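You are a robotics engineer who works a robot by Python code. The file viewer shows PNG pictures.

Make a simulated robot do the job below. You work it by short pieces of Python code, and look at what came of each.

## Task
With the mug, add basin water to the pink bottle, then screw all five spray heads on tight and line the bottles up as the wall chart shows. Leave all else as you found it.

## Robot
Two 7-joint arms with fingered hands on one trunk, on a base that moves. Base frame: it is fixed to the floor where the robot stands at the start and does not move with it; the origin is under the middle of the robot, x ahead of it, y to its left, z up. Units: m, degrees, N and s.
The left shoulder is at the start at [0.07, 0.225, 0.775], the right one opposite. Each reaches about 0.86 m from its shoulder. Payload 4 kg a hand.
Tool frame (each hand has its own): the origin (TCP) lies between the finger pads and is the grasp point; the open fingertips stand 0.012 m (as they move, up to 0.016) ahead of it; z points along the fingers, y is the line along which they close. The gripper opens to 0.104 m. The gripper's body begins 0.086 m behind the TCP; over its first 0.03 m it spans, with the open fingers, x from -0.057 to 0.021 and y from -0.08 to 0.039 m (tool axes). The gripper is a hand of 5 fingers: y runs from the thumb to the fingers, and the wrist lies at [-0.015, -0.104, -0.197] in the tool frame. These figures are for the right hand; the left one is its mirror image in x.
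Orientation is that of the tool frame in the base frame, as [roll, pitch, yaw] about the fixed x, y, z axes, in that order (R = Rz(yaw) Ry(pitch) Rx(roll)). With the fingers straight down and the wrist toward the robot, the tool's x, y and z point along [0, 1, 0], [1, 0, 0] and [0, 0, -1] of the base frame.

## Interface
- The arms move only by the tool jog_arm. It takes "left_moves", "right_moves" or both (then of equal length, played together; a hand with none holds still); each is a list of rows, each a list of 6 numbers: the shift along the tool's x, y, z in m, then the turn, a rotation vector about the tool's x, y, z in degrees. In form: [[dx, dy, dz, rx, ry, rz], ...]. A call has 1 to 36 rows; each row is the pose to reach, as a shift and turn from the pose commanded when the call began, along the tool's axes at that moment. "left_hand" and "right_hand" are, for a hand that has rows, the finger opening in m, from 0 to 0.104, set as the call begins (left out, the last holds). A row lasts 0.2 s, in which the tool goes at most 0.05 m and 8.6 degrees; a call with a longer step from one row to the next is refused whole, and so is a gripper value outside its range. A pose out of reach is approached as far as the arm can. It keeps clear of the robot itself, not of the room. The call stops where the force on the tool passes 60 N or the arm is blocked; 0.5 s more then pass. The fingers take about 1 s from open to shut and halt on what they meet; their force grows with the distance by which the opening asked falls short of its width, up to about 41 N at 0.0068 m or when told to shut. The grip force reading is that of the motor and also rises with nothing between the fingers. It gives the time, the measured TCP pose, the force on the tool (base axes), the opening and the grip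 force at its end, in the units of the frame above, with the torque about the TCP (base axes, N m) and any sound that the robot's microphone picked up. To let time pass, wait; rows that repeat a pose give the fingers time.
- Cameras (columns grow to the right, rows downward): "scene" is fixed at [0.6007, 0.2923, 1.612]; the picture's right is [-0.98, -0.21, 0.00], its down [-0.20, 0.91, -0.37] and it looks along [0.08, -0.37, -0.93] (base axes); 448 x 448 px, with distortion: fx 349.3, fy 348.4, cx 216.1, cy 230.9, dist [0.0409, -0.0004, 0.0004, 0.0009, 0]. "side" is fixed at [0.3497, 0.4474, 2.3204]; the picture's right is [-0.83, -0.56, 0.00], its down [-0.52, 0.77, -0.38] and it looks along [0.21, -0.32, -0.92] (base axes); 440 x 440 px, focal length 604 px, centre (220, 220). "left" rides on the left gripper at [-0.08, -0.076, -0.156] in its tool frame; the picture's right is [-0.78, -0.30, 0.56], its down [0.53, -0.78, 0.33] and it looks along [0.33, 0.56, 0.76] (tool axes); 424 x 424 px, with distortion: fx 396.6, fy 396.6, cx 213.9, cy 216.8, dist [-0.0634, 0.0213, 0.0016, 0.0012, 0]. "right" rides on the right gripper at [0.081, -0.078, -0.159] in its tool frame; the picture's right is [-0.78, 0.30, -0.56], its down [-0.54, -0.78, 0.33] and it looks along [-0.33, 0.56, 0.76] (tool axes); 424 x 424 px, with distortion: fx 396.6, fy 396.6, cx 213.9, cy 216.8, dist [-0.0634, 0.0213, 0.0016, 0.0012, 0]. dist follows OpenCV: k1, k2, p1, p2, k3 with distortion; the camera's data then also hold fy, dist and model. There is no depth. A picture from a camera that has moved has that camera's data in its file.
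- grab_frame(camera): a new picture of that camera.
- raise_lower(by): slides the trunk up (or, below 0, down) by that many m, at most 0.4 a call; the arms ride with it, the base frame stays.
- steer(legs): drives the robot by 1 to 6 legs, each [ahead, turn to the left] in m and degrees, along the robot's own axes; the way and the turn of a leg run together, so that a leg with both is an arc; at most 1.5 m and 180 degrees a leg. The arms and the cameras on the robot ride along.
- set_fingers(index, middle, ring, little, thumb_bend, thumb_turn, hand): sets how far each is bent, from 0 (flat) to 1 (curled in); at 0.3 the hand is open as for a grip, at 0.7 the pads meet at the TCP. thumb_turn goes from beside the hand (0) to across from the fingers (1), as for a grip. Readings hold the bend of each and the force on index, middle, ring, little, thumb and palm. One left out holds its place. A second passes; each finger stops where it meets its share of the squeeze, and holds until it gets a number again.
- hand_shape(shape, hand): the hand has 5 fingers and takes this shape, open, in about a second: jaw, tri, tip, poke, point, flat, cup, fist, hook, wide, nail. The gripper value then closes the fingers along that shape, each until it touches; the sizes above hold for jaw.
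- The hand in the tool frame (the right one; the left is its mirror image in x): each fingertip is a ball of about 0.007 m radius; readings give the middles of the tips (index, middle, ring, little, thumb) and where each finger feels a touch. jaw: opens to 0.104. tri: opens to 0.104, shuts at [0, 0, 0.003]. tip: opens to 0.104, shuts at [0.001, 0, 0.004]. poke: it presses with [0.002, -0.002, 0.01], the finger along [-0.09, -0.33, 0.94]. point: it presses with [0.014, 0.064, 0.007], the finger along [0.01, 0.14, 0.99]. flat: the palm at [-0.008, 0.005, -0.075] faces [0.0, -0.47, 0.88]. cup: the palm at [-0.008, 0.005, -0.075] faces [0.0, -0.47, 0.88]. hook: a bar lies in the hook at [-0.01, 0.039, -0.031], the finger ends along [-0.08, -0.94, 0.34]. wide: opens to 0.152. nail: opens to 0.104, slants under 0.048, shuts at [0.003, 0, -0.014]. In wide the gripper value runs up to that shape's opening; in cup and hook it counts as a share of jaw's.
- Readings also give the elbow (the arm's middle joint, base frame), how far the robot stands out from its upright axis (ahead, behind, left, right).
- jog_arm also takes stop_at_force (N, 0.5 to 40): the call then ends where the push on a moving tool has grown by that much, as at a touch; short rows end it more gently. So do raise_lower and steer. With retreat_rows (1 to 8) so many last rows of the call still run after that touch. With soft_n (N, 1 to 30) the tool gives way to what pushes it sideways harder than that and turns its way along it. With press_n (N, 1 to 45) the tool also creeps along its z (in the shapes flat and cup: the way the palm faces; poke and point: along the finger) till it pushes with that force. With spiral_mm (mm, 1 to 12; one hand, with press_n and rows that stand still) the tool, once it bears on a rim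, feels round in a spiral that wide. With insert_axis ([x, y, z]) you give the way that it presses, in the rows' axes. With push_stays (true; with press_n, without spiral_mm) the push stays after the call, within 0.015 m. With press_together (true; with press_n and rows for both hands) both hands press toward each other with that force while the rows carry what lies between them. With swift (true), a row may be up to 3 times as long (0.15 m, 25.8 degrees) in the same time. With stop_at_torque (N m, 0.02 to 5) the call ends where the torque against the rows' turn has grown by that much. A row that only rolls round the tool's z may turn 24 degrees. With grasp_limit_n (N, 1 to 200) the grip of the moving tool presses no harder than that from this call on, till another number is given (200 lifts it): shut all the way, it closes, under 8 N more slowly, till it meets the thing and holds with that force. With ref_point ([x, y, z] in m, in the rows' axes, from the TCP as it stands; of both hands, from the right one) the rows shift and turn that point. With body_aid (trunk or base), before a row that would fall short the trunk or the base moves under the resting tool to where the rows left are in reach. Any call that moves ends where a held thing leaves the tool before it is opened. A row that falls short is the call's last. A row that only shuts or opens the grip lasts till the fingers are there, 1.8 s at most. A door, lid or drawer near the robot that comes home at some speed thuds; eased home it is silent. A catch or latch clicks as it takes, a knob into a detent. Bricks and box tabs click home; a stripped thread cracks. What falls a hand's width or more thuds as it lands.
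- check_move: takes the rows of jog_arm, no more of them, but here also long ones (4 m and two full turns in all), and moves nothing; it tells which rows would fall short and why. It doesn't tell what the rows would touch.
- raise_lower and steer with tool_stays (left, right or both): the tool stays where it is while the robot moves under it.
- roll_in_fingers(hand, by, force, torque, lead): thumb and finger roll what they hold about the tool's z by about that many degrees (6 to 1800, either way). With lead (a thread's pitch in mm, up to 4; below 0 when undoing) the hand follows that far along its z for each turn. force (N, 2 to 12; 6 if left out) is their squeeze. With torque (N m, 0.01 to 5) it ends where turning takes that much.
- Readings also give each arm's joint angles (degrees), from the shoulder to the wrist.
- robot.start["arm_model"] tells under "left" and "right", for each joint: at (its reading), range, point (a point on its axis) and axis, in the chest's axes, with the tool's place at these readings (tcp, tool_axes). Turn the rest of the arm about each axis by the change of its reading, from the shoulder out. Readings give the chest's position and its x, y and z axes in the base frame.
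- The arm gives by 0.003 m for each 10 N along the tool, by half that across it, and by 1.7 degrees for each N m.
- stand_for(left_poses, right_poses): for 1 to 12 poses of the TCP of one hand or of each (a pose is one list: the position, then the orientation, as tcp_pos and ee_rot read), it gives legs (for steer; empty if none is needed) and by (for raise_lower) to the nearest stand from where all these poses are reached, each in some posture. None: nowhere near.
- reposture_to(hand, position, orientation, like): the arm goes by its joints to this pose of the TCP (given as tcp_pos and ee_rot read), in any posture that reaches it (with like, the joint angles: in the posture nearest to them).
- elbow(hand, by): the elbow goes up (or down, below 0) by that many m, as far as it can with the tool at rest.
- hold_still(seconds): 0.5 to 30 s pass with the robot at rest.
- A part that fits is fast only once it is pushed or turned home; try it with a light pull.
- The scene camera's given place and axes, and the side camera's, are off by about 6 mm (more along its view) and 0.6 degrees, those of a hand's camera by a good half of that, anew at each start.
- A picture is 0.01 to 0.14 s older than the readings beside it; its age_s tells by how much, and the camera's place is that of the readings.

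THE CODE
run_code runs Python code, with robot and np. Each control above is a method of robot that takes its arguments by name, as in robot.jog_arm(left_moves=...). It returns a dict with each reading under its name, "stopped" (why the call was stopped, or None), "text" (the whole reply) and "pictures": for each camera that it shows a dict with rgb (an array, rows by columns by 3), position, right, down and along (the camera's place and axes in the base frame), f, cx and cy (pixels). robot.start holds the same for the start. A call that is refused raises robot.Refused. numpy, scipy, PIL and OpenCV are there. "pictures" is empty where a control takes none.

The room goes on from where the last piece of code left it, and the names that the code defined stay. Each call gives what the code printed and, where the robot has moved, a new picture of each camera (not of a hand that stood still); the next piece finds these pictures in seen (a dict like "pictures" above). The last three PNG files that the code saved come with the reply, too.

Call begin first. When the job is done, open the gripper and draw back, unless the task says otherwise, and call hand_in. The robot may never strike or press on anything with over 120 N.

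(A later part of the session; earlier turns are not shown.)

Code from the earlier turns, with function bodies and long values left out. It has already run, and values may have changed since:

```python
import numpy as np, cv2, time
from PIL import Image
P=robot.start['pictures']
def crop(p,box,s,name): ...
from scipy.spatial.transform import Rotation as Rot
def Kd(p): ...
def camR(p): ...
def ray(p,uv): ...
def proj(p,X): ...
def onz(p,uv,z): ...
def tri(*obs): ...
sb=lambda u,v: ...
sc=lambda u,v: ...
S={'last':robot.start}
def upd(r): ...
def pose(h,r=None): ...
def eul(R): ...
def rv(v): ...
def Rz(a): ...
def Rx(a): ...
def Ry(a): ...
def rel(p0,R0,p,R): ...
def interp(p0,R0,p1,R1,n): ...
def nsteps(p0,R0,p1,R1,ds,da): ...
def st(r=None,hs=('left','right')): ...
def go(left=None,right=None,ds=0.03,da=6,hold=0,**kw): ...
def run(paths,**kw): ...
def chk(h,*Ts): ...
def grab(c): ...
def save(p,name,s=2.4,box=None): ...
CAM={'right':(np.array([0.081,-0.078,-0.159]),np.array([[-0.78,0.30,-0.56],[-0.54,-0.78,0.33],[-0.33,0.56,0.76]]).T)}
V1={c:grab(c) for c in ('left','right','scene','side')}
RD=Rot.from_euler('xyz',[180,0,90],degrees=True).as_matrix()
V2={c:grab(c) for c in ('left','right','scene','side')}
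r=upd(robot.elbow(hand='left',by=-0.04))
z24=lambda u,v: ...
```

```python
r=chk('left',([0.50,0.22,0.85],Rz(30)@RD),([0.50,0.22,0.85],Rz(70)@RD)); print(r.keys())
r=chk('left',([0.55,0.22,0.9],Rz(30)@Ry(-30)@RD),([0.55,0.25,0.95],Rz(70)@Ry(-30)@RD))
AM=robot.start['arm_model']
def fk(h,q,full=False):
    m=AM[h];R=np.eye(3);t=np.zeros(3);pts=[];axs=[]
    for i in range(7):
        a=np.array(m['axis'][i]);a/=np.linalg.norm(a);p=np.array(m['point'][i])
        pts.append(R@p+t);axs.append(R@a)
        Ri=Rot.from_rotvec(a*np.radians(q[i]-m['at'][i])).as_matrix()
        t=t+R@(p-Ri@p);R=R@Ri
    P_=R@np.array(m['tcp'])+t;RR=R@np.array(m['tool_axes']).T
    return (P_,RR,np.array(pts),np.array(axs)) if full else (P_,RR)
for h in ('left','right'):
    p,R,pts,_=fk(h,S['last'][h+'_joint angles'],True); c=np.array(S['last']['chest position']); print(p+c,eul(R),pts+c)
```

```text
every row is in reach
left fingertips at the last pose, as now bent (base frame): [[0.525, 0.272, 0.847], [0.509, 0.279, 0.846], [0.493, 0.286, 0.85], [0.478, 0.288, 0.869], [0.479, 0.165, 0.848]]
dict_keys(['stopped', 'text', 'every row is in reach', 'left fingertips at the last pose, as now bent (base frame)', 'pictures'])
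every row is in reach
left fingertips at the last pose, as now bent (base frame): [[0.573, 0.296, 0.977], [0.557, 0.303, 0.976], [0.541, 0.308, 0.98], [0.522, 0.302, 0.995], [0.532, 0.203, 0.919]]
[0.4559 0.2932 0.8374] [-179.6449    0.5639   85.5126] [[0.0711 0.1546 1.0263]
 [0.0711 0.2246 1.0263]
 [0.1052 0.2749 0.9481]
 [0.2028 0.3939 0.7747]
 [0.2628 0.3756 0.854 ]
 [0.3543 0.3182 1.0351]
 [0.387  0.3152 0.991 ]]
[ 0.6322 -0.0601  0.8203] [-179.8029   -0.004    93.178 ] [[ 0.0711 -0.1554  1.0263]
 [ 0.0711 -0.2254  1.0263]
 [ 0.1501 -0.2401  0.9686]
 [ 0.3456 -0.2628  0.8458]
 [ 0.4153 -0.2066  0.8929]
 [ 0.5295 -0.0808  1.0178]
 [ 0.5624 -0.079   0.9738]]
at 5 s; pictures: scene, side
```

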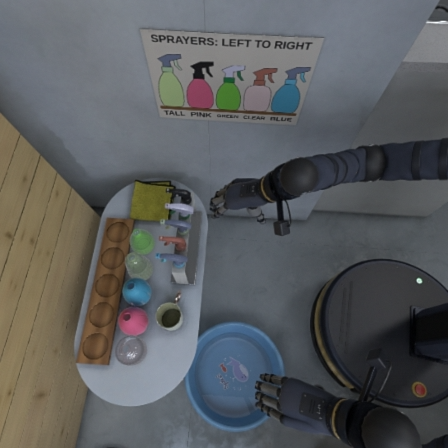

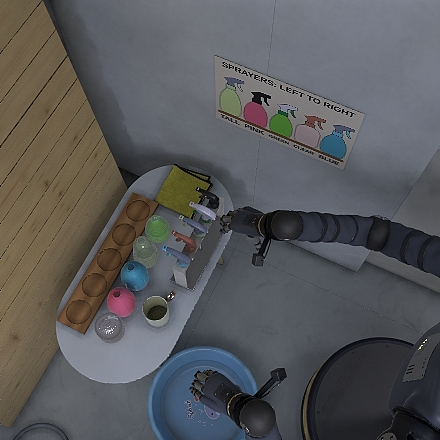

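```python
r=go(right=([0.63,-0.12,0.84],RD),ds=0.02,da=4)
for p,R in [([0.50,0.27,0.85],Rz(10)@Ry(-15)@RD),([0.54,0.27,0.90],Rz(35)@Ry(-30)@RD),([0.50,0.27,0.95],Rz(65)@Ry(-30)@RD)]:
    r=go(left=(p,R),ds=0.012,da=3); st(hs=['left'])
    if r['stopped'] or r['left_elbow'][1]>0.42: break
V3=grab('left'); save(V3,'a.png'); print(V3['position'],V3['along'])
```

```text
left p [0.4998 0.2689 0.8506] rot [164.8, 0.0, 99.8] F [0.6, 0.5, -0.7] M [-0.02, 0.01, -0.01] w 0.104 ff [0.0, 0.1, 0.1, 0.0, 0.0, 0.0] q [23.8, 32.4, -8.7, 135.8, 16.6, -103.0, 33.4] elb [0.2025, 0.3976, 0.7775]
t 8.4 base [0.0015, -0.0005, -0.1] chest [-0.0015, -0.0005, 1.0261]
left p [0.539  0.2698 0.8998] rot [150.0, -0.2, 124.9] F [-1.3, 1.1, -0.8] M [-0.05, -0.01, -0.02] w 0.104 ff [0.0, 0.0, 0.0, 0.1, 0.1, 0.0] q [36.6, 25.4, -27.8, 129.4, -19.3, -112.4, 45.4] elb [0.2656, 0.3583, 0.7927]
t 10.9 base [0.0015, -0.0005, -0.1] chest [-0.0015, -0.0005, 1.0261]
left p [0.4993 0.2716 0.9495] rot [150.1, 0.0, 155.0] F [0.0, -0.1, 0.1] M [0.0, 0.04, -0.03] w 0.104 ff [0.0, 0.0, 0.1, 0.0, 0.0, 0.1] q [40.1, -7.0, -18.4, 119.0, -72.6, -115.3, 23.8] elb [0.2948, 0.1806, 0.7876]
t 13.6 base [0.0015, -0.0005, -0.1] chest [0.0013, 0.0, 1.0268]
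[0.5118 0.1062 1.0472] [ 0.0597  0.9221 -0.3823]
at 14 s; pictures: scene, right, left, side, a.png
```

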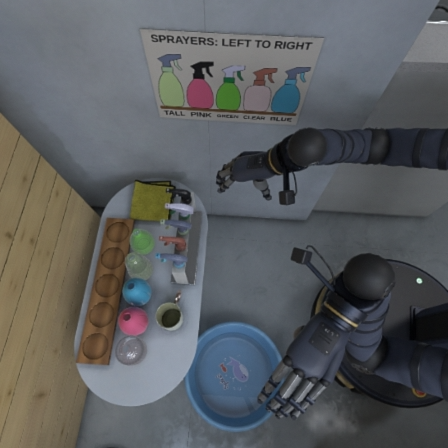

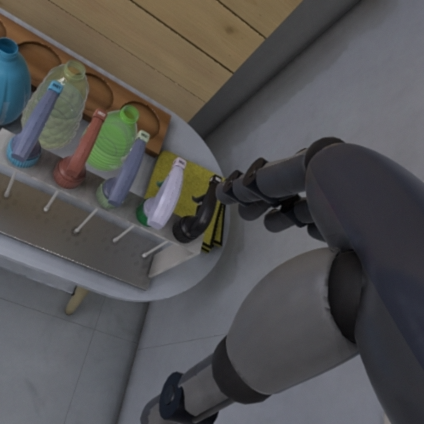

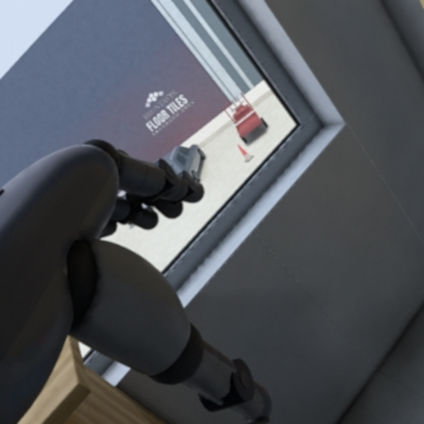

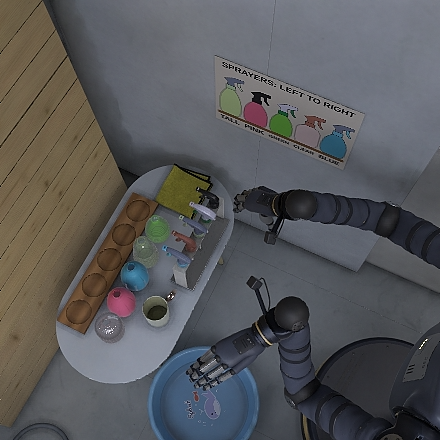

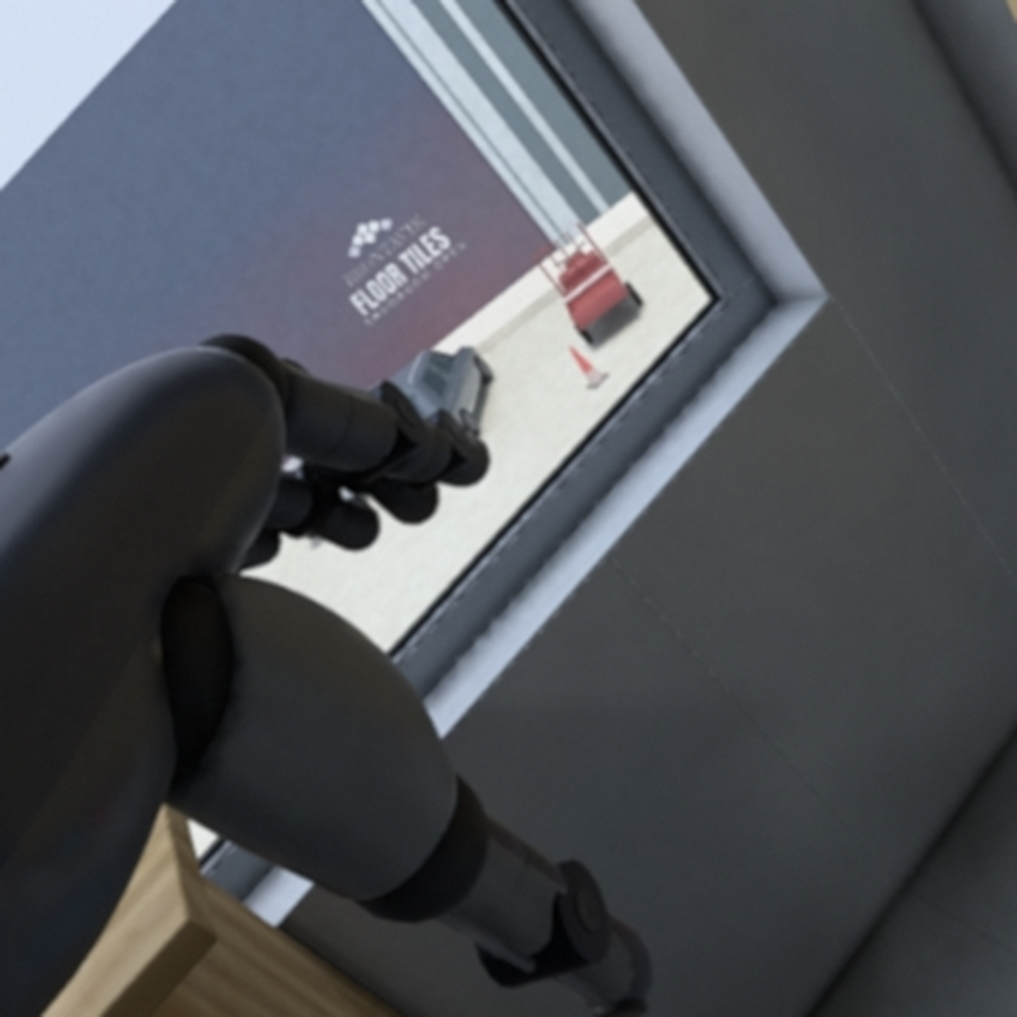

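```python
o,v=ray(V3,z24(195,915)); print(o+v*(0.52-o[1])/v[1])
r=go(left=([0.50,0.30,0.88],Rz(95)@Ry(-20)@RD),ds=0.012,da=3); st(hs=['left'])
V4=grab('left'); save(V4,'a.png'); print(V4['position'],V4['along'])
```

```text
[0.2991 0.52   0.846 ]
left p [0.5009 0.2902 0.9038] rot [156.8, 0.8, 174.6] F [0.5, -0.5, -0.1] M [0.0, 0.01, 0.0] w 0.104 ff [0.0, 0.0, 0.0, 0.0, 0.0, 0.0] q [39.6, -13.6, -8.5, 107.2, -83.7, -115.6, 36.8] elb [0.2896, 0.1427, 0.7917]
t 15.4 base [0.0015, -0.0005, -0.1] chest [0.0014, 0.0002, 1.0266]
[0.5672 0.1511 1.0185] [-0.2493  0.8382 -0.485 ]
at 15 s; pictures: scene, left, side, a.png
```

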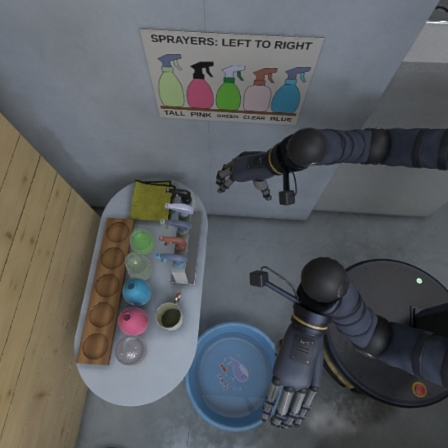

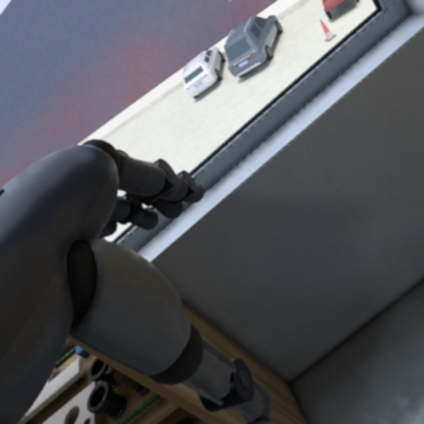

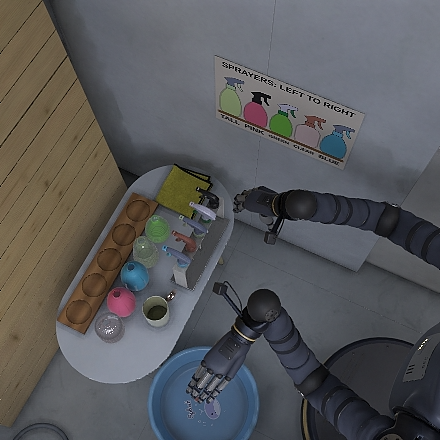

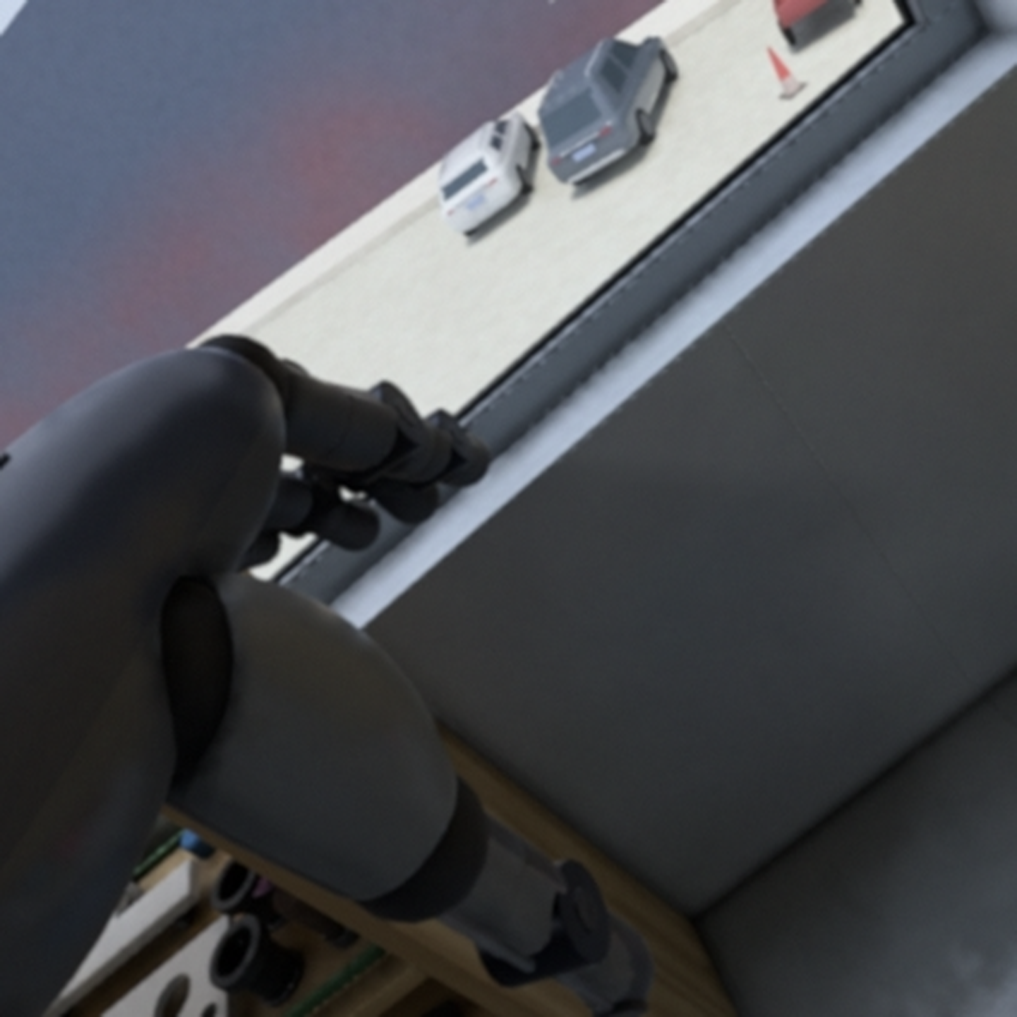

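```python
print('back corner',onz(V4,z24(697,918),0), 'wall',onz(V4,z24(1015,668),0))
o,v=ray(V3,z24(195,915))
for y in (0.46,0.5,0.54,0.58): 
    X=o+v*(y-o[1])/v[1]; print(X,(proj(V4,[X,X-[0,0,.2],X-[0,0,.4]])+.5)*2.4)
_run=run
def run(paths,**kw):
    r=_run(paths,**kw)
    for h in paths:
        p,R=pose(h);pt,Rt=paths[h][-1]
        e=np.linalg.norm(p-pt);a=np.degrees(Rot.from_matrix(R.T@Rt).magnitude())
        if (e>0.004 or a>1.5) and not r['stopped']: print('!! off',h,p-pt,round(a,1))
    for k in r:
        if 'sound' in k or 'heard' in k: print(k,r[k])
    return r
for p,R in [([0.54,0.27,0.90],Rz(35)@Ry(-25)@RD),([0.62,0.27,0.85],Rz(0)@Ry(-10)@RD),([0.72,0.27,0.80],Rz(-20)@Ry(-5)@RD)]:
    r=go(left=(p,R),ds=0.02,da=4); st(hs=['left'])
    if r['stopped'] or r['left_elbow'][1]>0.41: break
V5=grab('left'); save(V5,'a.png'); print(r['text'])
```

```text
back corner [0.1645 0.8454 0.    ] wall [0.6512 0.9194 0.    ]
[0.3299 0.46   0.8752] [[ 186.6965  673.0131]
 [ 492.576   884.3904]
 [ 695.412  1021.1839]]
[0.3094 0.5    0.8557] [[203.088  662.312 ]
 [478.5294 856.8086]
 [668.5147 988.0974]]
[0.2888 0.54   0.8363] [[216.2524 653.7212]
 [466.7917 833.7244]
 [645.3252 959.5401]]
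[0.2682 0.58   0.8169] [[227.0566 646.6729]
 [456.8392 814.1242]
 [625.1311 934.6444]]
left p [0.5388 0.2699 0.8998] rot [154.9, 0.0, 125.0] F [0.0, -0.1, -0.2] M [0.02, 0.0, -0.03] w 0.104 ff [0.0, 0.1, 0.0, 0.0, 0.0, 0.0] q [31.5, 1.4, -10.3, 127.6, -34.6, -105.1, 19.8] elb [0.2604, 0.2302, 0.754]
t 18.3 base [0.0015, -0.0005, -0.1] chest [-0.0, 0.0003, 1.0263]
left p [0.6212 0.2716 0.8501] rot [170.0, -0.2, 90.5] F [0.1, -0.9, -0.4] M [0.01, -0.02, 0.02] w 0.104 ff [0.0, 0.0, 0.1, 0.1, 0.0, 0.0] q [38.7, 15.1, -1.8, 105.8, 14.2, -96.6, 6.0] elb [0.2866, 0.3091, 0.7884]
t 20.6 base [0.0015, -0.0005, -0.1] chest [0.001, -0.0004, 1.0262]
left p [0.7188 0.2681 0.7999] rot [175.1, 0.3, 69.9] F [0.6, 0.5, 0.3] M [0.01, 0.02, 0.0] w 0.104 ff [0.1, 0.0, 0.1, 0.0, 0.1, 0.0] q [52.4, 15.3, -4.3, 68.5, 29.8, -81.1, -18.9] elb [0.3327, 0.3099, 0.8477]
t 22.3 base [0.0015, -0.0005, -0.1] chest [0.001, -0.0006, 1.0262]
t: 22.3
left_tcp_pos: [0.7188, 0.2681, 0.7999]
left_ee_rot: [175.1, 0.3, 69.9]
left_force: [0.6, 0.5, 0.3]
left_moment: [0.01, 0.02, 0.0]
left_gripper_width: 0.104
left_finger_force: 0.0
left_shape: jaw
left_bend: [0.3, 0.3, 0.3, 0.3, 0.3, 0.97]
left_finger forces: [0.1, 0.0, 0.1, 0.0, 0.1, 0.0]
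left_fingertips: [[-0.0056, 0.0581, 0.004], [0.0109, 0.0589, 0.0033], [0.0275, 0.0606, 0.0003], [0.0431, 0.0565, -0.0188], [-0.0005, -0.0589, 0.0017]]
left_joint angles: [52.4, 15.3, -4.3, 68.5, 29.8, -81.1, -18.9]
left_elbow: [0.3327, 0.3099, 0.8477]
right_tcp_pos: [0.6299, -0.1183, 0.8418]
right_ee_rot: [179.9, 0.1, 90.1]
right_force: [0.6, -0.6, 0.4]
right_moment: [0.02, -0.01, -0.03]
right_gripper_width: 0.1034
right_finger_force: 0.0
right_shape: jaw
right_bend: [0.3, 0.3, 0.3, 0.3, 0.3, 0.97]
right_finger forces: [0.1, 0.0, 0.1, 0.1, 0.0, 0.0]
right_fingertips: [[0.0058, 0.0584, 0.0034], [-0.0111, 0.0593, 0.0043], [-0.0279, 0.0589, 0.0002], [-0.0431, 0.0568, -0.019], [0.0001, -0.0594, 0.0014]]
right_joint angles: [55.3, 16.2, -35.2, 94.4, 23.8, -100.0, 35.5]
right_elbow: [0.3409, -0.307, 0.8576]
left joints allow a turn about the tool's z of: [50.0, -120.0]
trunk travel left (down, up): [-0.52, 0.42]
robot x, y, heading: [0.0015, -0.0005, -0.1]
stands out: [0.796, 0.27, 0.372, 0.38]
chest position: [0.001, -0.0006, 1.0262]
chest axes: [[1.0, 0.0, -0.0002], [0.0, 1.0, 0.0], [0.0002, 0.0, 1.0]]
stops so far: 1
at 22 s; pictures: scene, left, side, a.png
```

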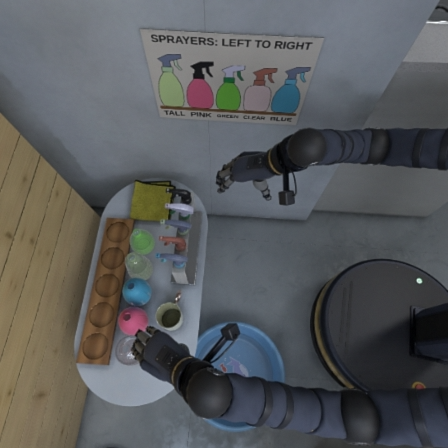

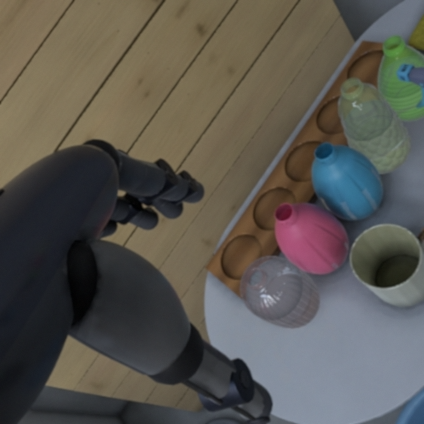

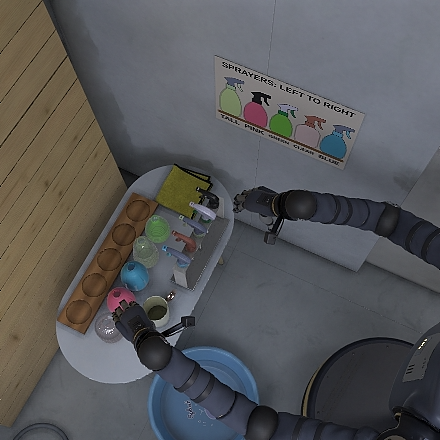

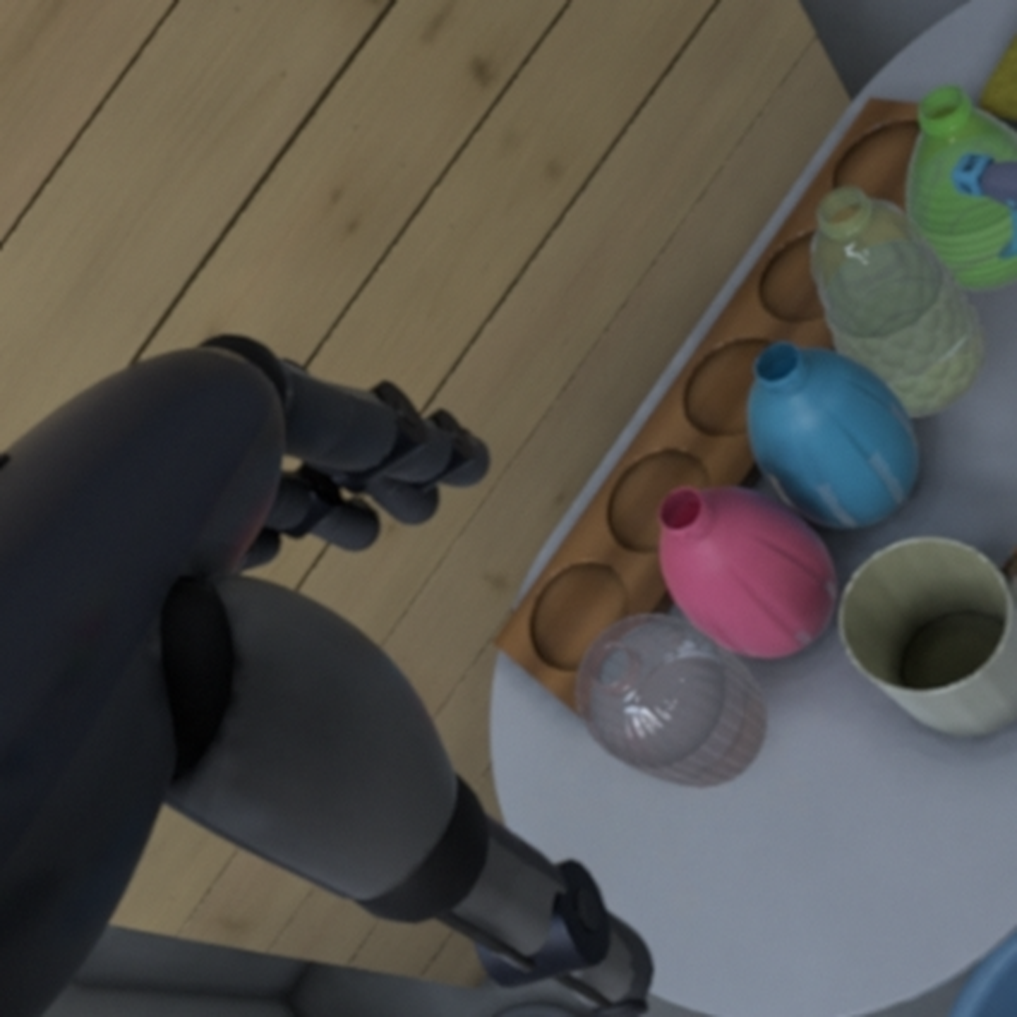

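```python
L1,R1,L2,R2,L5=V1['left'],V1['right'],V2['left'],V2['right'],V5
def T(*o): return tri(*[(p,z24(*uv)) for p,uv in o])
OB={
'pink':[(L1,(632,114)),(L2,(595,158)),(L5,(680,508))],
'blue':[(L1,(732,14)),(L2,(691,56)),(L5,(776,362)),(R1,(119,143)),(R2,(161,161))],
'tall':[(L5,(842,207)),(R1,(280,198)),(R2,(316,221))],
'green':[(L5,(942,103)),(R1,(403,300)),(R2,(432,326))],
'clear':[(L5,(613,665)),(L2,(523,272)),(L1,(556,224))],
'mug':[(L1,(774,215)),(L2,(746,254)),(L5,(927,615))],
'tray2':[(L1,(500,235)),(L2,(466,284)),(L5,(496,645))],
'tray1':[(L5,(871,98)),(R1,(479,298)),(R2,(507,326))],
'rackc':[(L2,(983,243)),(R1,(17,558)),(R2,(39,565))],
'racktop':[(L2,(860,48)),(R1,(121,345)),(R2,(153,359))],
'nzblue':[(L5,(972,175)),(R1,(257,247)),(R2,(289,269))],
'tipblue':[(L2,(962,145)),(R1,(112,500)),(R2,(135,512))],
}
G={}
for k,o in OB.items():
    X,e=T(*o);G[k]=X;print(k,X,e,'scene',(proj(P['scene'],X)[0]-[65,170]+.5)*4-.5,'side',(proj(P['side'],X)[0]-[50,150]+.5)*4-.5)
zt=G['tray2'][2]
for k in ['h1','h2','h3','h4','h5','tray_c1','tray_c2','tray_c3','tray_c4']:
    print(k,onz(P['scene'],sb(*pts[k][0]),zt),onz(P['side'],sc(*pts[k][1]),zt))
```

```text
pink [0.9213 0.2143 0.5376] [0.0017, 0.0017, 0.0033] scene [208.9757 604.0059] side [231.6917 555.1084]
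blue [0.9256 0.123  0.5456] [0.0023, 0.0019, 0.0053, 0.0027, 0.0027] scene [239.0918 482.0505] side [298.7023 454.4386]
tall [0.9439 0.038  0.5661] [0.0042, 0.002, 0.0022] scene [244.2259 365.7328] side [342.953  347.3714]
green [ 0.9655 -0.0546  0.5358] [0.0039, 0.0017, 0.0022] scene [262.5876 266.0352] side [396.1151 257.4669]
clear [0.8998 0.303  0.5197] [0.0041, 0.0023, 0.002] scene [204.3363 735.3202] side [185.5176 671.2004]
mug [0.7985 0.1776 0.4978] [0.0016, 0.0018, 0.0031] scene [388.7332 597.4054] side [395.4329 617.6405]
tray2 [1.07   0.3774 0.4039] [0.0028, 0.0018, 0.0028] scene [  7.2431 793.7965] side [-10.7349 663.6047]
tray1 [ 1.1349 -0.1291  0.4119] [0.0021, 0.001, 0.0011] scene [142.4138 205.5686] side [306.8281 148.316 ]
rackc [0.7479 0.0485 0.405 ] [0.007, 0.0034, 0.0036] scene [500.222  476.7046] side [551.5663 552.7468]
racktop [0.8118 0.0581 0.5559] [0.0038, 0.0019, 0.002] scene [403.2356 428.4316] side [466.3841 462.6211]
nzblue [0.8551 0.0306 0.6213] [0.0015, 0.0002, 0.0013] scene [344.7147 358.5608] side [434.0928 375.3361]
tipblue [0.791  0.0233 0.4457] [0.0079, 0.0038, 0.0041] scene [454.9051 427.1223] side [523.543 485.029]
Traceback (most recent call last):
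  File "code10", line 23, in <module>
    print(k,onz(P['scene'],sb(*pts[k][0]),zt),onz(P['side'],sc(*pts[k][1]),zt))
                               ~~~^^^
IndexError: only integers, slices (`:`), ellipsis (`...`), numpy.newaxis (`None`) and integer or boolean arrays are valid indices
at 22 s; pictures: none, as the robot has not moved
```

```python
def grab(c):
    r=robot.grab_frame(camera=c); p=dict(r['pictures'][c]); p['cam']=c
    for h in ('left','right'):
        if h+'_tcp_pos' in r: S['last']=r
    p['rd']=S['last']; return p
for D in (P,V1,V2):
    for c in D: D[c]['cam']=c
for p in (V3,V4,V5): p['cam']='left'
r=go(left=([0.62,0.30,0.80],Rz(-30)@Ry(-5)@RD),ds=0.02,da=4); st(hs=['left'])
L6=grab('left')
r=go(left=([0.60,0.33,0.82],Rz(0)@RD),ds=0.02,da=4); st(hs=['left'])
r=go(right=([0.68,0.02,0.76],Rz(30)@Ry(-10)@RD),ds=0.02,da=4); st(hs=['right'])
R6=grab('right')
save(L6,'a.png');save(R6,'b.png')
```

```text
left p [0.6214 0.3002 0.7984] rot [175.1, 0.0, 59.8] F [-0.4, -0.5, -0.8] M [0.0, 0.0, -0.03] w 0.104 ff [0.1, 0.0, 0.0, 0.0, 0.0, 0.0] q [38.7, 23.0, 2.5, 90.6, 42.5, -92.8, -24.5] elb [0.2754, 0.3549, 0.8016]
t 23.9 base [0.0015, -0.0005, -0.1] chest [0.0009, -0.0005, 1.0262]
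left p [0.5992 0.3307 0.8219] rot [179.5, 0.1, 90.0] F [-0.1, 0.3, 0.5] M [-0.05, 0.01, -0.02] w 0.104 ff [0.0, 0.1, 0.0, 0.0, 0.0, 0.0] q [38.2, 22.7, 1.4, 100.4, 23.2, -101.0, 2.8] elb [0.2733, 0.3521, 0.7987]
t 26.0 base [0.0015, -0.0005, -0.1] chest [0.001, -0.0005, 1.0262]
right p [0.679  0.0208 0.7605] rot [170.0, -0.2, 119.8] F [-0.7, -0.9, -0.7] M [0.01, 0.02, 0.01] w 0.1039 ff [0.0, 0.0, 0.1, 0.1, 0.0, 0.1] q [53.0, 6.9, -43.5, 75.3, 30.0, -65.1, 13.1] elb [0.3431, -0.2522, 0.8381]
t 28.2 base [0.0015, -0.0005, -0.1] chest [0.001, -0.0005, 1.0257]
at 28 s; pictures: scene, right, left, side, a.png, b.png
```

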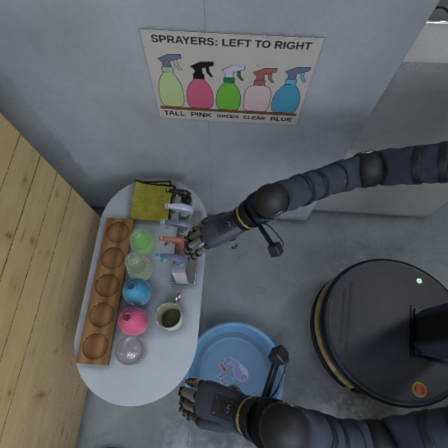

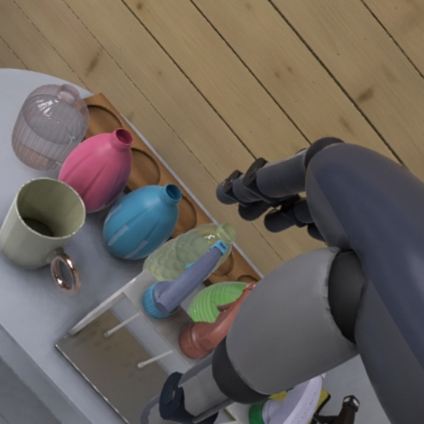

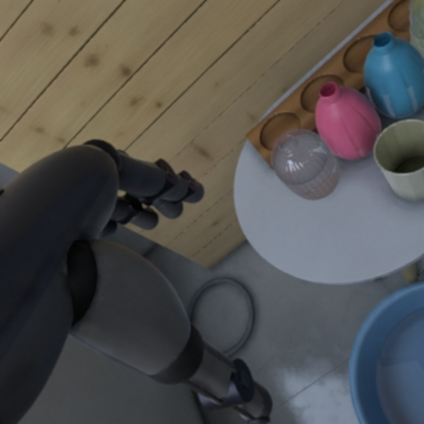

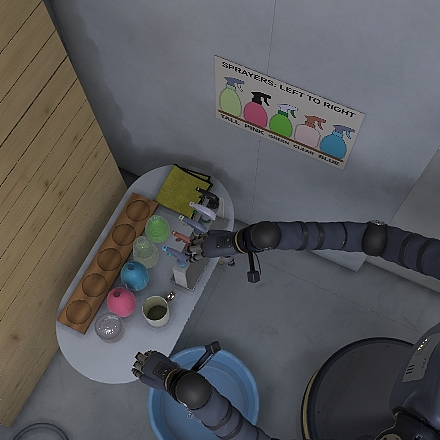

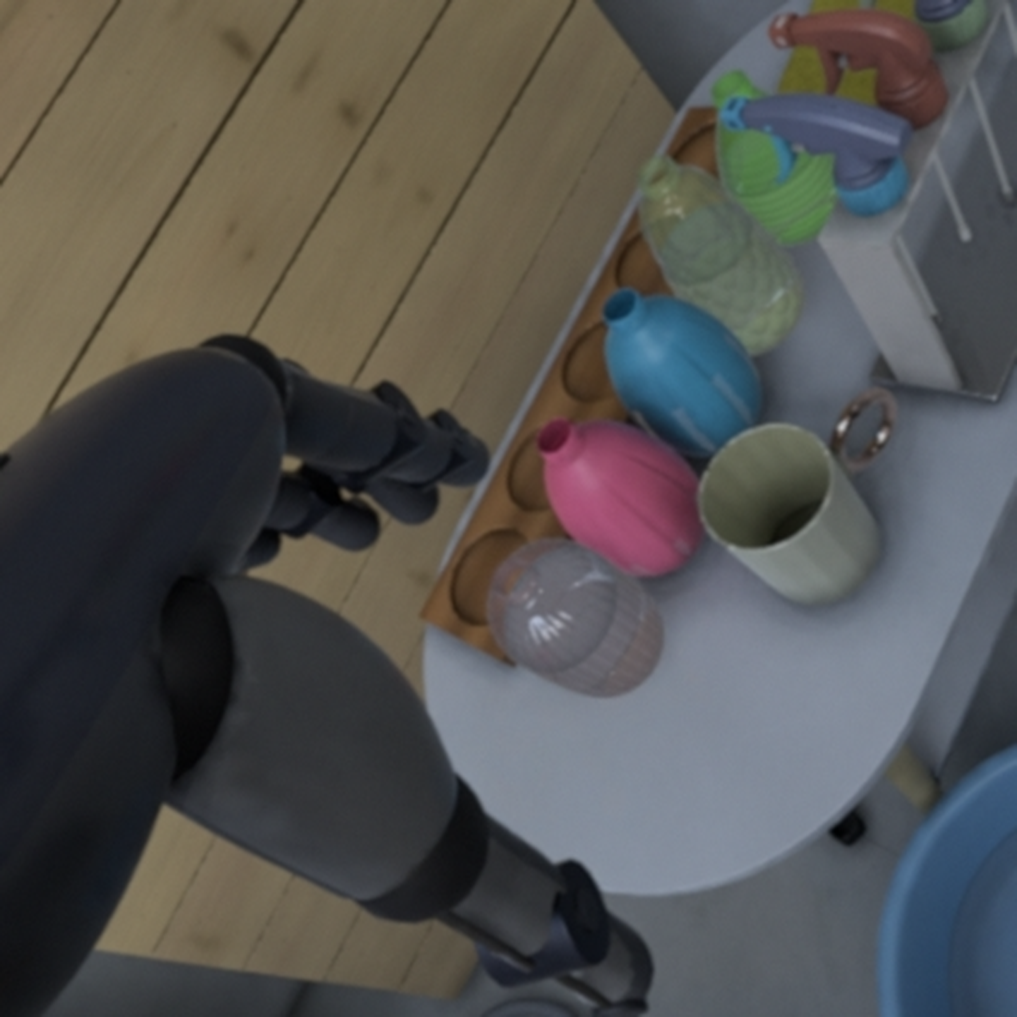

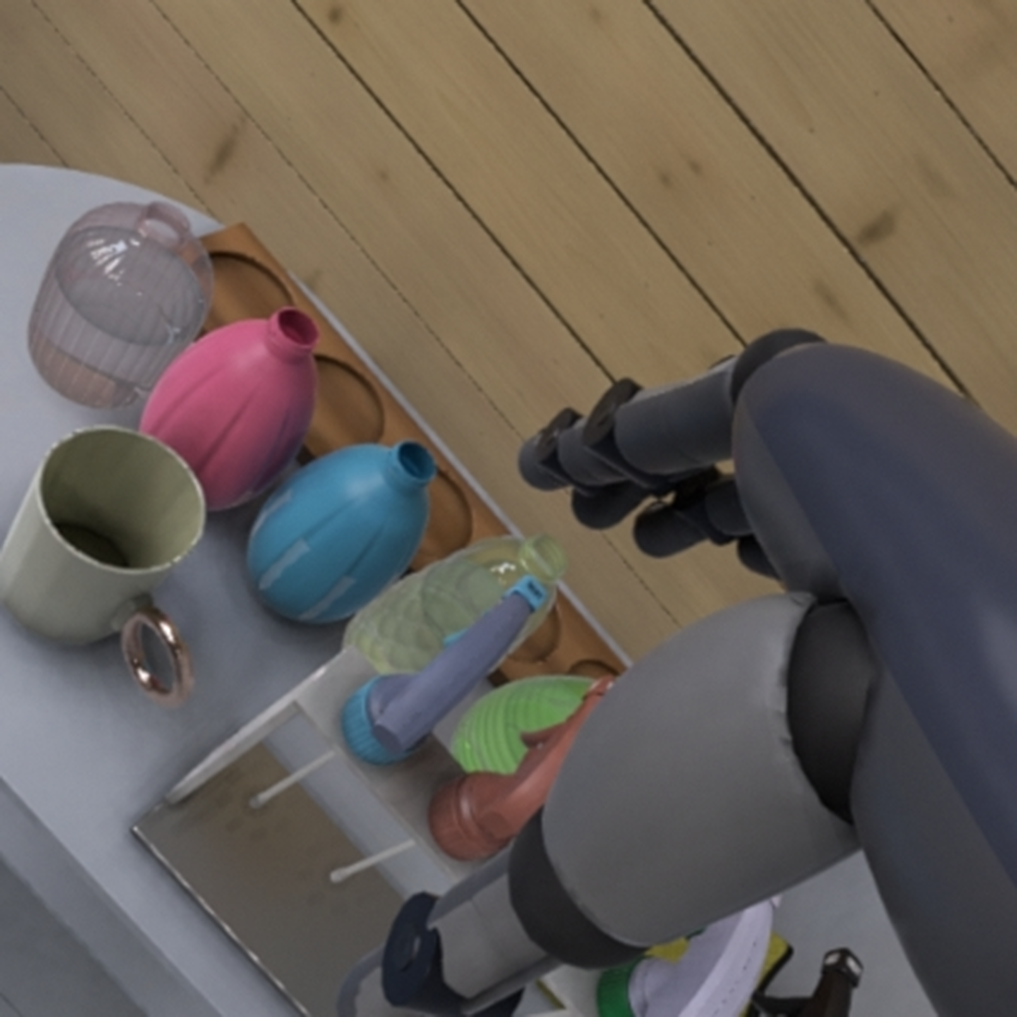

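```python
from scipy.optimize import least_squares
R0_,L0_,SC,SI=P['right'],P['left'],P['scene'],P['side']
OBS={}
def add(k,*o):
    for p,uv in o: OBS.setdefault(k,[]).append((p,z24(*uv)))
def addraw(k,*o):
    for p,uv in o: OBS.setdefault(k,[]).append((p,uv))
for k,o in OB.items(): add(k,*o)
add('pink',(L6,(554,436)),(R6,(295,326))); add('blue',(L6,(621,304)),(R6,(415,460))); add('tall',(R6,(547,555)))
add('clear',(R6,(168,219))); add('mug',(L6,(767,487)),(R6,(121,498))); add('tray2',(L6,(420,616)),(R6,(245,223))); add('tray1',(L6,(690,107)))
add('rackc',(L6,(999,400)),(R6,(132,829)),(R0_,(121,348))); add('racktop',(L6,(815,237)),(R6,(352,644)),(L1,(898,12)))
add('nzblue',(L6,(736,112)),(R6,(530,592))); add('tipblue',(R6,(255,803)),(R0_,(270,262)),(L1,(1001,123)))
add('tipcop',(L6,(965,237)),(R6,(335,878)),(R0_,(406,323)),(R1,(205,535)),(R2,(225,549)))
add('tiptall',(L6,(1008,195)),(R0_,(481,421)),(R1,(271,584)),(R2,(286,602)))
add('tipwhite',(R1,(363,605)),(R2,(378,629)));add('tipblack',(R1,(431,641)),(R2,(443,666)))
add('nzcop',(L6,(782,29)),(R1,(360,314)),(R2,(388,337)));add('nztall',(R1,(455,364)),(R2,(479,390)))
add('fish',(L0_,(877,648)),(L1,(942,707)),(L2,(937,735)))
add('eye',(L0_,(912,756)),(L1,(972,794)),(L2,(972,819)))
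add('rackc2',(R1,(435,722)),(R2,(446,747)))
add('knotA',(L5,(481,70)),(L6,(348,112)),(R6,(876,228)))
add('knotB',(L5,(336,194)),(L6,(232,230)),(R6,(695,166)))
add('knotC',(L5,(351,225)),(L6,(247,254)),(R6,(665,179)))
add('knotD',(L5,(553,168)),(L6,(424,196)),(R6,(826,294)))
add('blackobj',(L0_,(702,447)),(L1,(790,536)),(L2,(771,569)),(L6,(847,827)))
add('foot',(R0_,(316,722)),(R1,(220,762)),(R2,(230,777)))
fx={'tray1':((167,193),(333,170)),'tray2':((48,770),(30,682)),'pink':((247,587),(266,574)),'blue':((263,462),(324,468)),'tall':((266,350),(367,360)),'green':((286,250),(421,276)),'mug':((414,580),(421,634)),
'nzblue':((372,343),(459,393)),'nzcop':((384,273),(497,333)),'nztall':((389,208),(526,271)),'rackc':((520,457),(570,561)),'fish':((632,792),(582,982)),'rackc2':((546,168),(719,284))}
for k,(a,b) in fx.items(): addraw(k,(SC,sb(*a)),(SI,sc(*b)))
addraw('eye',(SC,sb(710,830)))
CAMS=['left','right','scene','side']
DEL={c:np.zeros(6) for c in CAMS}
def campose(p,d=None):
    d=DEL[p['cam']] if d is None else d
    R=camR(p); return np.array(p['position'],float)+R@d[:3],R@Rot.from_rotvec(d[3:]).as_matrix()
def ray(p,uv):
    K,d=Kd(p); n=cv2.undistortPoints(np.array([[uv]],float),K,d)[0,0]; o,R=campose(p)
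    v=R@np.array([n[0],n[1],1.]); return o,v/np.linalg.norm(v)
def projc(p,Xc):
    K,d=Kd(p);x=Xc[:,0]/Xc[:,2];y=Xc[:,1]/Xc[:,2];r2=x*x+y*y;k=1+d[0]*r2+d[1]*r2*r2
    return np.c_[K[0,0]*(x*k+2*d[2]*x*y+d[3]*(r2+2*x*x))+K[0,2],K[1,1]*(y*k+d[2]*(r2+2*y*y)+2*d[3]*x*y)+K[1,2]]
def proj(p,X,d=None):
    o,R=campose(p,d); return projc(p,(np.atleast_2d(np.array(X,float))-o)@R)
KNOWN=[]
for h,pp,uv in (('left',L0_,(463,461)),('right',R0_,(544,464))):
    p,R=pose(h,robot.start); X=p+R@np.array(robot.start[h+'_fingertips'][0]); print(h,(proj(pp,X)+.5)*2.4-.5,uv)
    KNOWN.append((pp,z24(*uv),X))
def BA(verbose=True):
    names=list(OBS);X0=np.array([tri(*OBS[k])[0] for k in names])
    sig={c:np.r_[[.003]*3,[np.radians(.3)]*3] if c in('left','right') else np.r_[.005,.005,.012,[np.radians(.6)]*3] for c in CAMS}
    pics={}
    for i,k in enumerate(names):
        for p,uv in OBS[k]: pics.setdefault(id(p),[p,[],[]]); pics[id(p)][1].append(i); pics[id(p)][2].append(uv)
    pl=list(pics.values());n=len(names)
    def f(x):
        D={c:x[6*i:6*i+6] for i,c in enumerate(CAMS)};X=x[24:24+3*n].reshape(-1,3);E=x[24+3*n:].reshape(-1,6)
        res=[D[c]/sig[c] for c in CAMS]
        for j,(p,ii,uv) in enumerate(pl):
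            res.append(((proj(p,X[ii],D[p['cam']]+E[j])-np.array(uv))/0.5).ravel())
            res.append(E[j]/(np.r_[[.0006]*3,[np.radians(.1)]*3]*(1 if p['cam'] in('left','right') else .01)))
        for p,uv,Xk in KNOWN: res.append((proj(p,Xk,D[p['cam']])[0]-uv)/1.2)
        return np.concatenate(res)
    x0=np.r_[np.concatenate([DEL[c] for c in CAMS]),X0.ravel(),np.zeros(6*len(pl))]
    s=least_squares(f,x0,loss='soft_l1',f_scale=2,x_scale=0.001,max_nfev=40)
    C=np.linalg.inv(s.jac.T@s.jac);sd=np.sqrt(np.diag(C))
    for i,c in enumerate(CAMS): DEL[c]=s.x[6*i:6*i+6]; print(c,DEL[c][:3],np.degrees(DEL[c][3:]),'sd',sd[6*i:6*i+3])
    for i,k in enumerate(names):
        G[k]=s.x[24+3*i:27+3*i]
        if verbose: print(k,G[k],sd[24+3*i:27+3*i],[round(float(np.linalg.norm(proj(p,G[k])[0]-uv)),1) for p,uv in OBS[k]])
t0=time.time();BA();print(time.time()-t0)
```

```text
left [[476.1518 472.765 ]] (463, 461)
right [[554.6086 469.3238]] (544, 464)
left [ 0.0024  0.0036 -0.0159] [ 0.0511  0.265  -0.2506] sd [0.0009 0.001  0.002 ]
right [0.002  0.0022 0.0021] [ 0.1296  0.0447 -0.0997] sd [0.0009 0.0009 0.0018]
scene [-0.0023  0.0012  0.0023] [-0.4344 -0.2637 -0.0996] sd [0.0038 0.0032 0.0041]
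side [-0.001  -0.0036 -0.0015] [ 0.247  -0.2006 -0.108 ] sd [0.0044 0.0045 0.0067]
pink [0.8967 0.2089 0.5565] [0.0024 0.0011 0.0024] [0.3, 0.7, 1.0, 0.3, 1.8, 0.2, 0.3]
blue [0.9127 0.1173 0.556 ] [0.0023 0.0011 0.0023] [0.9, 1.2, 1.2, 0.6, 0.9, 1.1, 0.9, 0.2, 0.2]
tall [0.9315 0.0356 0.576 ] [0.0024 0.0012 0.0024] [1.3, 0.6, 0.9, 1.1, 0.2, 0.8]
green [ 0.9486 -0.0538  0.5512] [0.0026 0.0015 0.0027] [1.1, 0.5, 0.5, 0.5, 0.1]
clear [0.8749 0.2947 0.5406] [0.0029 0.0014 0.003 ] [0.6, 1.6, 0.4, 2.2]
mug [0.7834 0.1719 0.5087] [0.002  0.001  0.0024] [1.0, 0.5, 0.6, 0.5, 0.9, 0.7, 0.7]
tray2 [1.0402 0.366  0.4273] [0.0034 0.0018 0.0033] [0.8, 1.3, 0.5, 0.9, 1.1, 0.4, 0.8]
tray1 [ 1.1098 -0.1245  0.4341] [0.0036 0.0022 0.0037] [0.1, 0.8, 0.8, 1.3, 0.4, 0.1]
rackc [0.7407 0.0433 0.4174] [0.0019 0.001  0.0029] [1.6, 1.0, 1.2, 2.0, 1.0, 1.3, 0.6, 0.5]
racktop [0.8003 0.0531 0.5705] [0.002  0.0009 0.0024] [1.4, 0.9, 1.1, 1.0, 1.1, 0.8]
nzblue [0.8418 0.028  0.6329] [0.002 0.001 0.002] [1.5, 2.5, 1.4, 1.2, 0.5, 0.7, 0.4]
tipblue [0.7854 0.0186 0.4511] [0.0022 0.001  0.0029] [2.3, 1.0, 1.0, 1.0, 1.2, 0.8]
tipcop [ 0.7936 -0.0344  0.4589] [0.0021 0.0011 0.0027] [0.4, 0.7, 1.3, 1.2, 0.9]
tiptall [ 0.8005 -0.0869  0.431 ] [0.0023 0.0014 0.0031] [0.8, 1.6, 1.4, 0.5]
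tipwhite [ 0.7367 -0.0973  0.6005] [0.1235 0.0727 0.2472] [1.5, 0.6]
tipblack [ 1.326  -0.5863 -0.5563] [2.2014 1.6984 4.342 ] [0.7, 0.7]
nzcop [ 0.8471 -0.026   0.6335] [0.0021 0.0011 0.0022] [0.8, 1.5, 0.8, 0.3, 0.5]
nztall [ 0.8566 -0.0773  0.6343] [0.0027 0.0013 0.003 ] [1.4, 0.5, 0.0, 0.5]
fish [0.5823 0.2809 0.0116] [0.003  0.002  0.0097] [0.6, 0.4, 0.9, 0.3, 0.6]
eye [0.4984 0.2982 0.0165] [0.0029 0.0023 0.0125] [1.1, 0.2, 1.0, 0.5]
rackc2 [ 0.7762 -0.2237  0.4339] [0.0035 0.0038 0.0085] [0.8, 1.1, 0.4, 0.5]
knotA [1.0349 0.1113 0.7278] [0.0038 0.0014 0.0022] [0.8, 10.1, 50.6]
knotB [1.1997 0.1966 0.6645] [0.0054 0.0018 0.0028] [1.4, 0.5, 1.4]
knotC [1.1996 0.2045 0.6427] [0.0057 0.0018 0.0031] [0.8, 0.9, 1.8]
knotD [1.0231 0.1176 0.6667] [0.0038 0.0014 0.0026] [0.7, 12.9, 71.4]
blackobj [0.8166 0.3238 0.0281] [0.0043 0.0022 0.0081] [1.0, 0.7, 0.6, 0.7]
foot [ 0.8035 -0.2066 -0.0004] [0.0055 0.0048 0.0169] [1.0, 0.4, 1.4]
15.034915924072266
at 28 s; pictures: none, as the robot has not moved
```

```python
for k in ('knotA','knotD'): OBS[k]=OBS[k][:2]
for k in ('tipwhite','tipblack'): OBS.pop(k)
for c in CAMS: DEL[c]=np.zeros(6)
BA()
```

```text
left [ 0.0022  0.0036 -0.0139] [ 0.0753  0.3026 -0.2638] sd [0.0009 0.001  0.002 ]
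right [0.0017 0.0018 0.0016] [ 0.0841  0.0983 -0.0657] sd [0.0009 0.0009 0.0017]
scene [-0.003   0.0017  0.0022] [-0.3955 -0.2698 -0.163 ] sd [0.0038 0.0032 0.0041]
side [-0.0015 -0.0028 -0.0022] [ 0.2892 -0.2062 -0.1727] sd [0.0044 0.0044 0.0067]
pink [0.897  0.2091 0.5563] [0.0024 0.0011 0.0023] [0.2, 0.9, 1.1, 0.5, 1.7, 0.1, 0.4]
blue [0.9135 0.1174 0.5554] [0.0023 0.0011 0.0023] [0.7, 1.4, 1.2, 0.6, 0.9, 1.2, 0.8, 0.2, 0.1]
tall [0.9325 0.0356 0.5754] [0.0024 0.0012 0.0024] [1.1, 0.7, 0.9, 1.0, 0.2, 0.8]
green [ 0.9501 -0.0541  0.5498] [0.0026 0.0014 0.0027] [1.0, 0.6, 0.6, 0.4, 0.1]
clear [0.8752 0.2946 0.5406] [0.003  0.0014 0.0033] [0.8, 1.9, 0.7, 2.4]
mug [0.7838 0.1721 0.5085] [0.002  0.0009 0.0024] [0.9, 0.6, 0.2, 0.4, 0.9, 0.7, 0.6]
tray2 [1.0404 0.3659 0.4271] [0.0033 0.0018 0.0033] [0.7, 1.5, 0.2, 1.1, 1.3, 0.3, 0.8]
tray1 [ 1.112  -0.1254  0.4318] [0.0036 0.0022 0.0037] [0.1, 1.0, 1.0, 1.4, 0.3, 0.2]
rackc [0.7411 0.0434 0.4167] [0.0019 0.001  0.0028] [1.7, 1.1, 1.3, 1.8, 0.8, 1.2, 0.6, 0.6]
racktop [0.8013 0.0533 0.5695] [0.002  0.0009 0.0023] [1.5, 0.9, 1.1, 1.2, 1.1, 0.9]
nzblue [0.8431 0.0281 0.6318] [0.002 0.001 0.002] [1.5, 2.4, 1.4, 1.4, 0.4, 0.7, 0.4]
tipblue [0.786  0.0186 0.4502] [0.0022 0.001  0.0029] [2.4, 1.0, 1.0, 1.0, 1.0, 1.0]
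tipcop [ 0.7945 -0.0346  0.4576] [0.0021 0.0011 0.0027] [0.4, 0.7, 1.0, 1.2, 0.9]
tiptall [ 0.8016 -0.0873  0.4293] [0.0023 0.0014 0.0031] [0.9, 1.2, 1.3, 0.4]
nzcop [ 0.8486 -0.0262  0.6318] [0.0021 0.0011 0.0022] [0.9, 1.6, 1.0, 0.4, 0.6]
nztall [ 0.8578 -0.0776  0.6333] [0.0026 0.0013 0.003 ] [1.5, 0.4, 0.1, 0.4]
fish [0.5826 0.2805 0.0144] [0.003  0.0019 0.0096] [0.9, 0.4, 0.9, 0.3, 0.5]
eye [0.499  0.2977 0.0199] [0.0029 0.0022 0.0124] [1.4, 0.1, 1.0, 0.5]
rackc2 [ 0.778  -0.2257  0.4296] [0.0035 0.0038 0.0084] [0.9, 1.2, 0.4, 0.5]
knotA [1.2037 0.0678 0.6394] [0.0164 0.0047 0.0081] [0.7, 1.0]
knotB [1.1986 0.1967 0.6643] [0.0052 0.0017 0.0028] [1.5, 0.7, 0.7]
knotC [1.1981 0.2046 0.6427] [0.0053 0.0018 0.003 ] [0.9, 1.0, 1.1]
knotD [1.2211 0.0678 0.5322] [0.0159 0.0046 0.0102] [0.6, 0.9]
blackobj [0.8159 0.3232 0.0305] [0.0043 0.0022 0.008 ] [1.2, 0.7, 0.6, 0.4]
foot [ 0.8045 -0.2079 -0.0044] [0.0054 0.0047 0.0168] [0.8, 0.4, 1.4]
at 28 s; pictures: none, as the robot has not moved
```

```python
from PIL import ImageDraw
def circ(c,r,n=72,R=np.eye(3)):
    t=np.linspace(0,2*np.pi,n+1); return np.array(c)+(np.c_[r*np.cos(t),r*np.sin(t),0*t])@R.T
def ov(p,curves=(),name='a.png',s=2.4,box=None,dots=(),gain=1.0,ret=False):
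    h,w=p['rgb'].shape[:2];box=box or (0,0,w,h)
    a=np.clip(np.asarray(p['rgb']).astype(float)*gain,0,255).astype(np.uint8)
    im=Image.fromarray(a).crop(box);im=im.resize((int(im.width*s),int(im.height*s)),Image.LANCZOS);d=ImageDraw.Draw(im)
    cols=['red','yellow','cyan','lime','magenta','orange']
    for i,c in enumerate(curves):
        uv=(proj(p,c)-box[:2]+.5)*s-.5; d.line([tuple(x) for x in uv],fill=cols[i%6],width=1)
    for X in dots:
        u,v=((proj(p,X)-box[:2]+.5)*s-.5)[0]; d.line([(u-5,v),(u+5,v)],fill='red');d.line([(u,v-5),(u,v+5)],fill='red')
    if ret: return im
    im.save(name)
def fitcirc(obs,x0):
    def f(x):
        r=[]
        for p,uvs in obs:
            for uv in uvs:
                X=onz(p,uv,x[2]); r.append(np.hypot(*(X[:2]-x[:2]))-x[3])
        return r
    s=least_squares(f,x0); return s.x,np.abs(s.fun).max()
Z=lambda l:[z24(*u) for u in l]
rim=[(L0_,Z([(594,700),(640,545),(750,437),(880,400),(1000,418),(630,840),(760,955),(920,997)])),
(L2,Z([(716,765),(760,630),(860,560),(950,544),(745,880),(850,975)])),
(SC,[sb(*u) for u in [(680,606),(877,830),(680,1044),(482,830),(810,664),(820,975),(540,985)]]),
(SI,[sc(*u) for u in [(620,786),(835,995),(395,995),(760,838),(470,843)]])]
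BR,e=fitcirc(rim,[.52,.28,.12,.19]);print('rim',BR,e)
wl=[(L0_,Z([(682,705),(720,590),(800,515),(900,486),(1000,503)])),(L2,Z([(779,770),(810,675),(880,620),(960,603)])),
(SC,[sb(*u) for u in [(670,648),(521,810),(826,820),(675,990)]]),(SI,[sc(*u) for u in [(615,840),(443,990)]])]
BW,e=fitcirc(wl,[.52,.28,.06,.16]);print('water',BW,e)
mr=[(L6,Z([(699,495),(780,424),(835,475),(755,549)])),(R6,Z([(38,478),(105,426),(206,515),(135,571)])),(L5,Z([(839,615),(925,538),(930,694)]))]
MR,e=fitcirc(mr,[.78,.17,.51,.04]);print('mug',MR,e)
ov(L0_,[circ(BR[:3],BR[3]),circ(BW[:3],BW[3]),circ([BR[0],BR[1],0.005],0.14)],'a.png',gain=1.5)
ov(SC,[circ(BR[:3],BR[3]),circ(BW[:3],BW[3]),circ([BR[0],BR[1],0.005],0.14)],'b.png',s=7,box=(175,310,300,440),gain=1.3)
ov(R6,[circ(MR[:3],MR[3]),circ([MR[0],MR[1],.425],MR[3]-.002)]+[circ([*G['pink'][:2],z],r) for z,r in ((.556,.012),(.541,.0125),(.51,.036),(.47,.044),(.43,.036))],'c.png',s=5,box=(0,70,200,300))
```

```text
rim [0.5382 0.2888 0.1305 0.1933] 0.004676112066915067
water [0.5391 0.2884 0.0449 0.1595] 0.003319533224912935
mug [0.7852 0.1725 0.5098 0.039 ] 0.0014031421214540998
at 28 s; pictures: a.png, b.png, c.png
```

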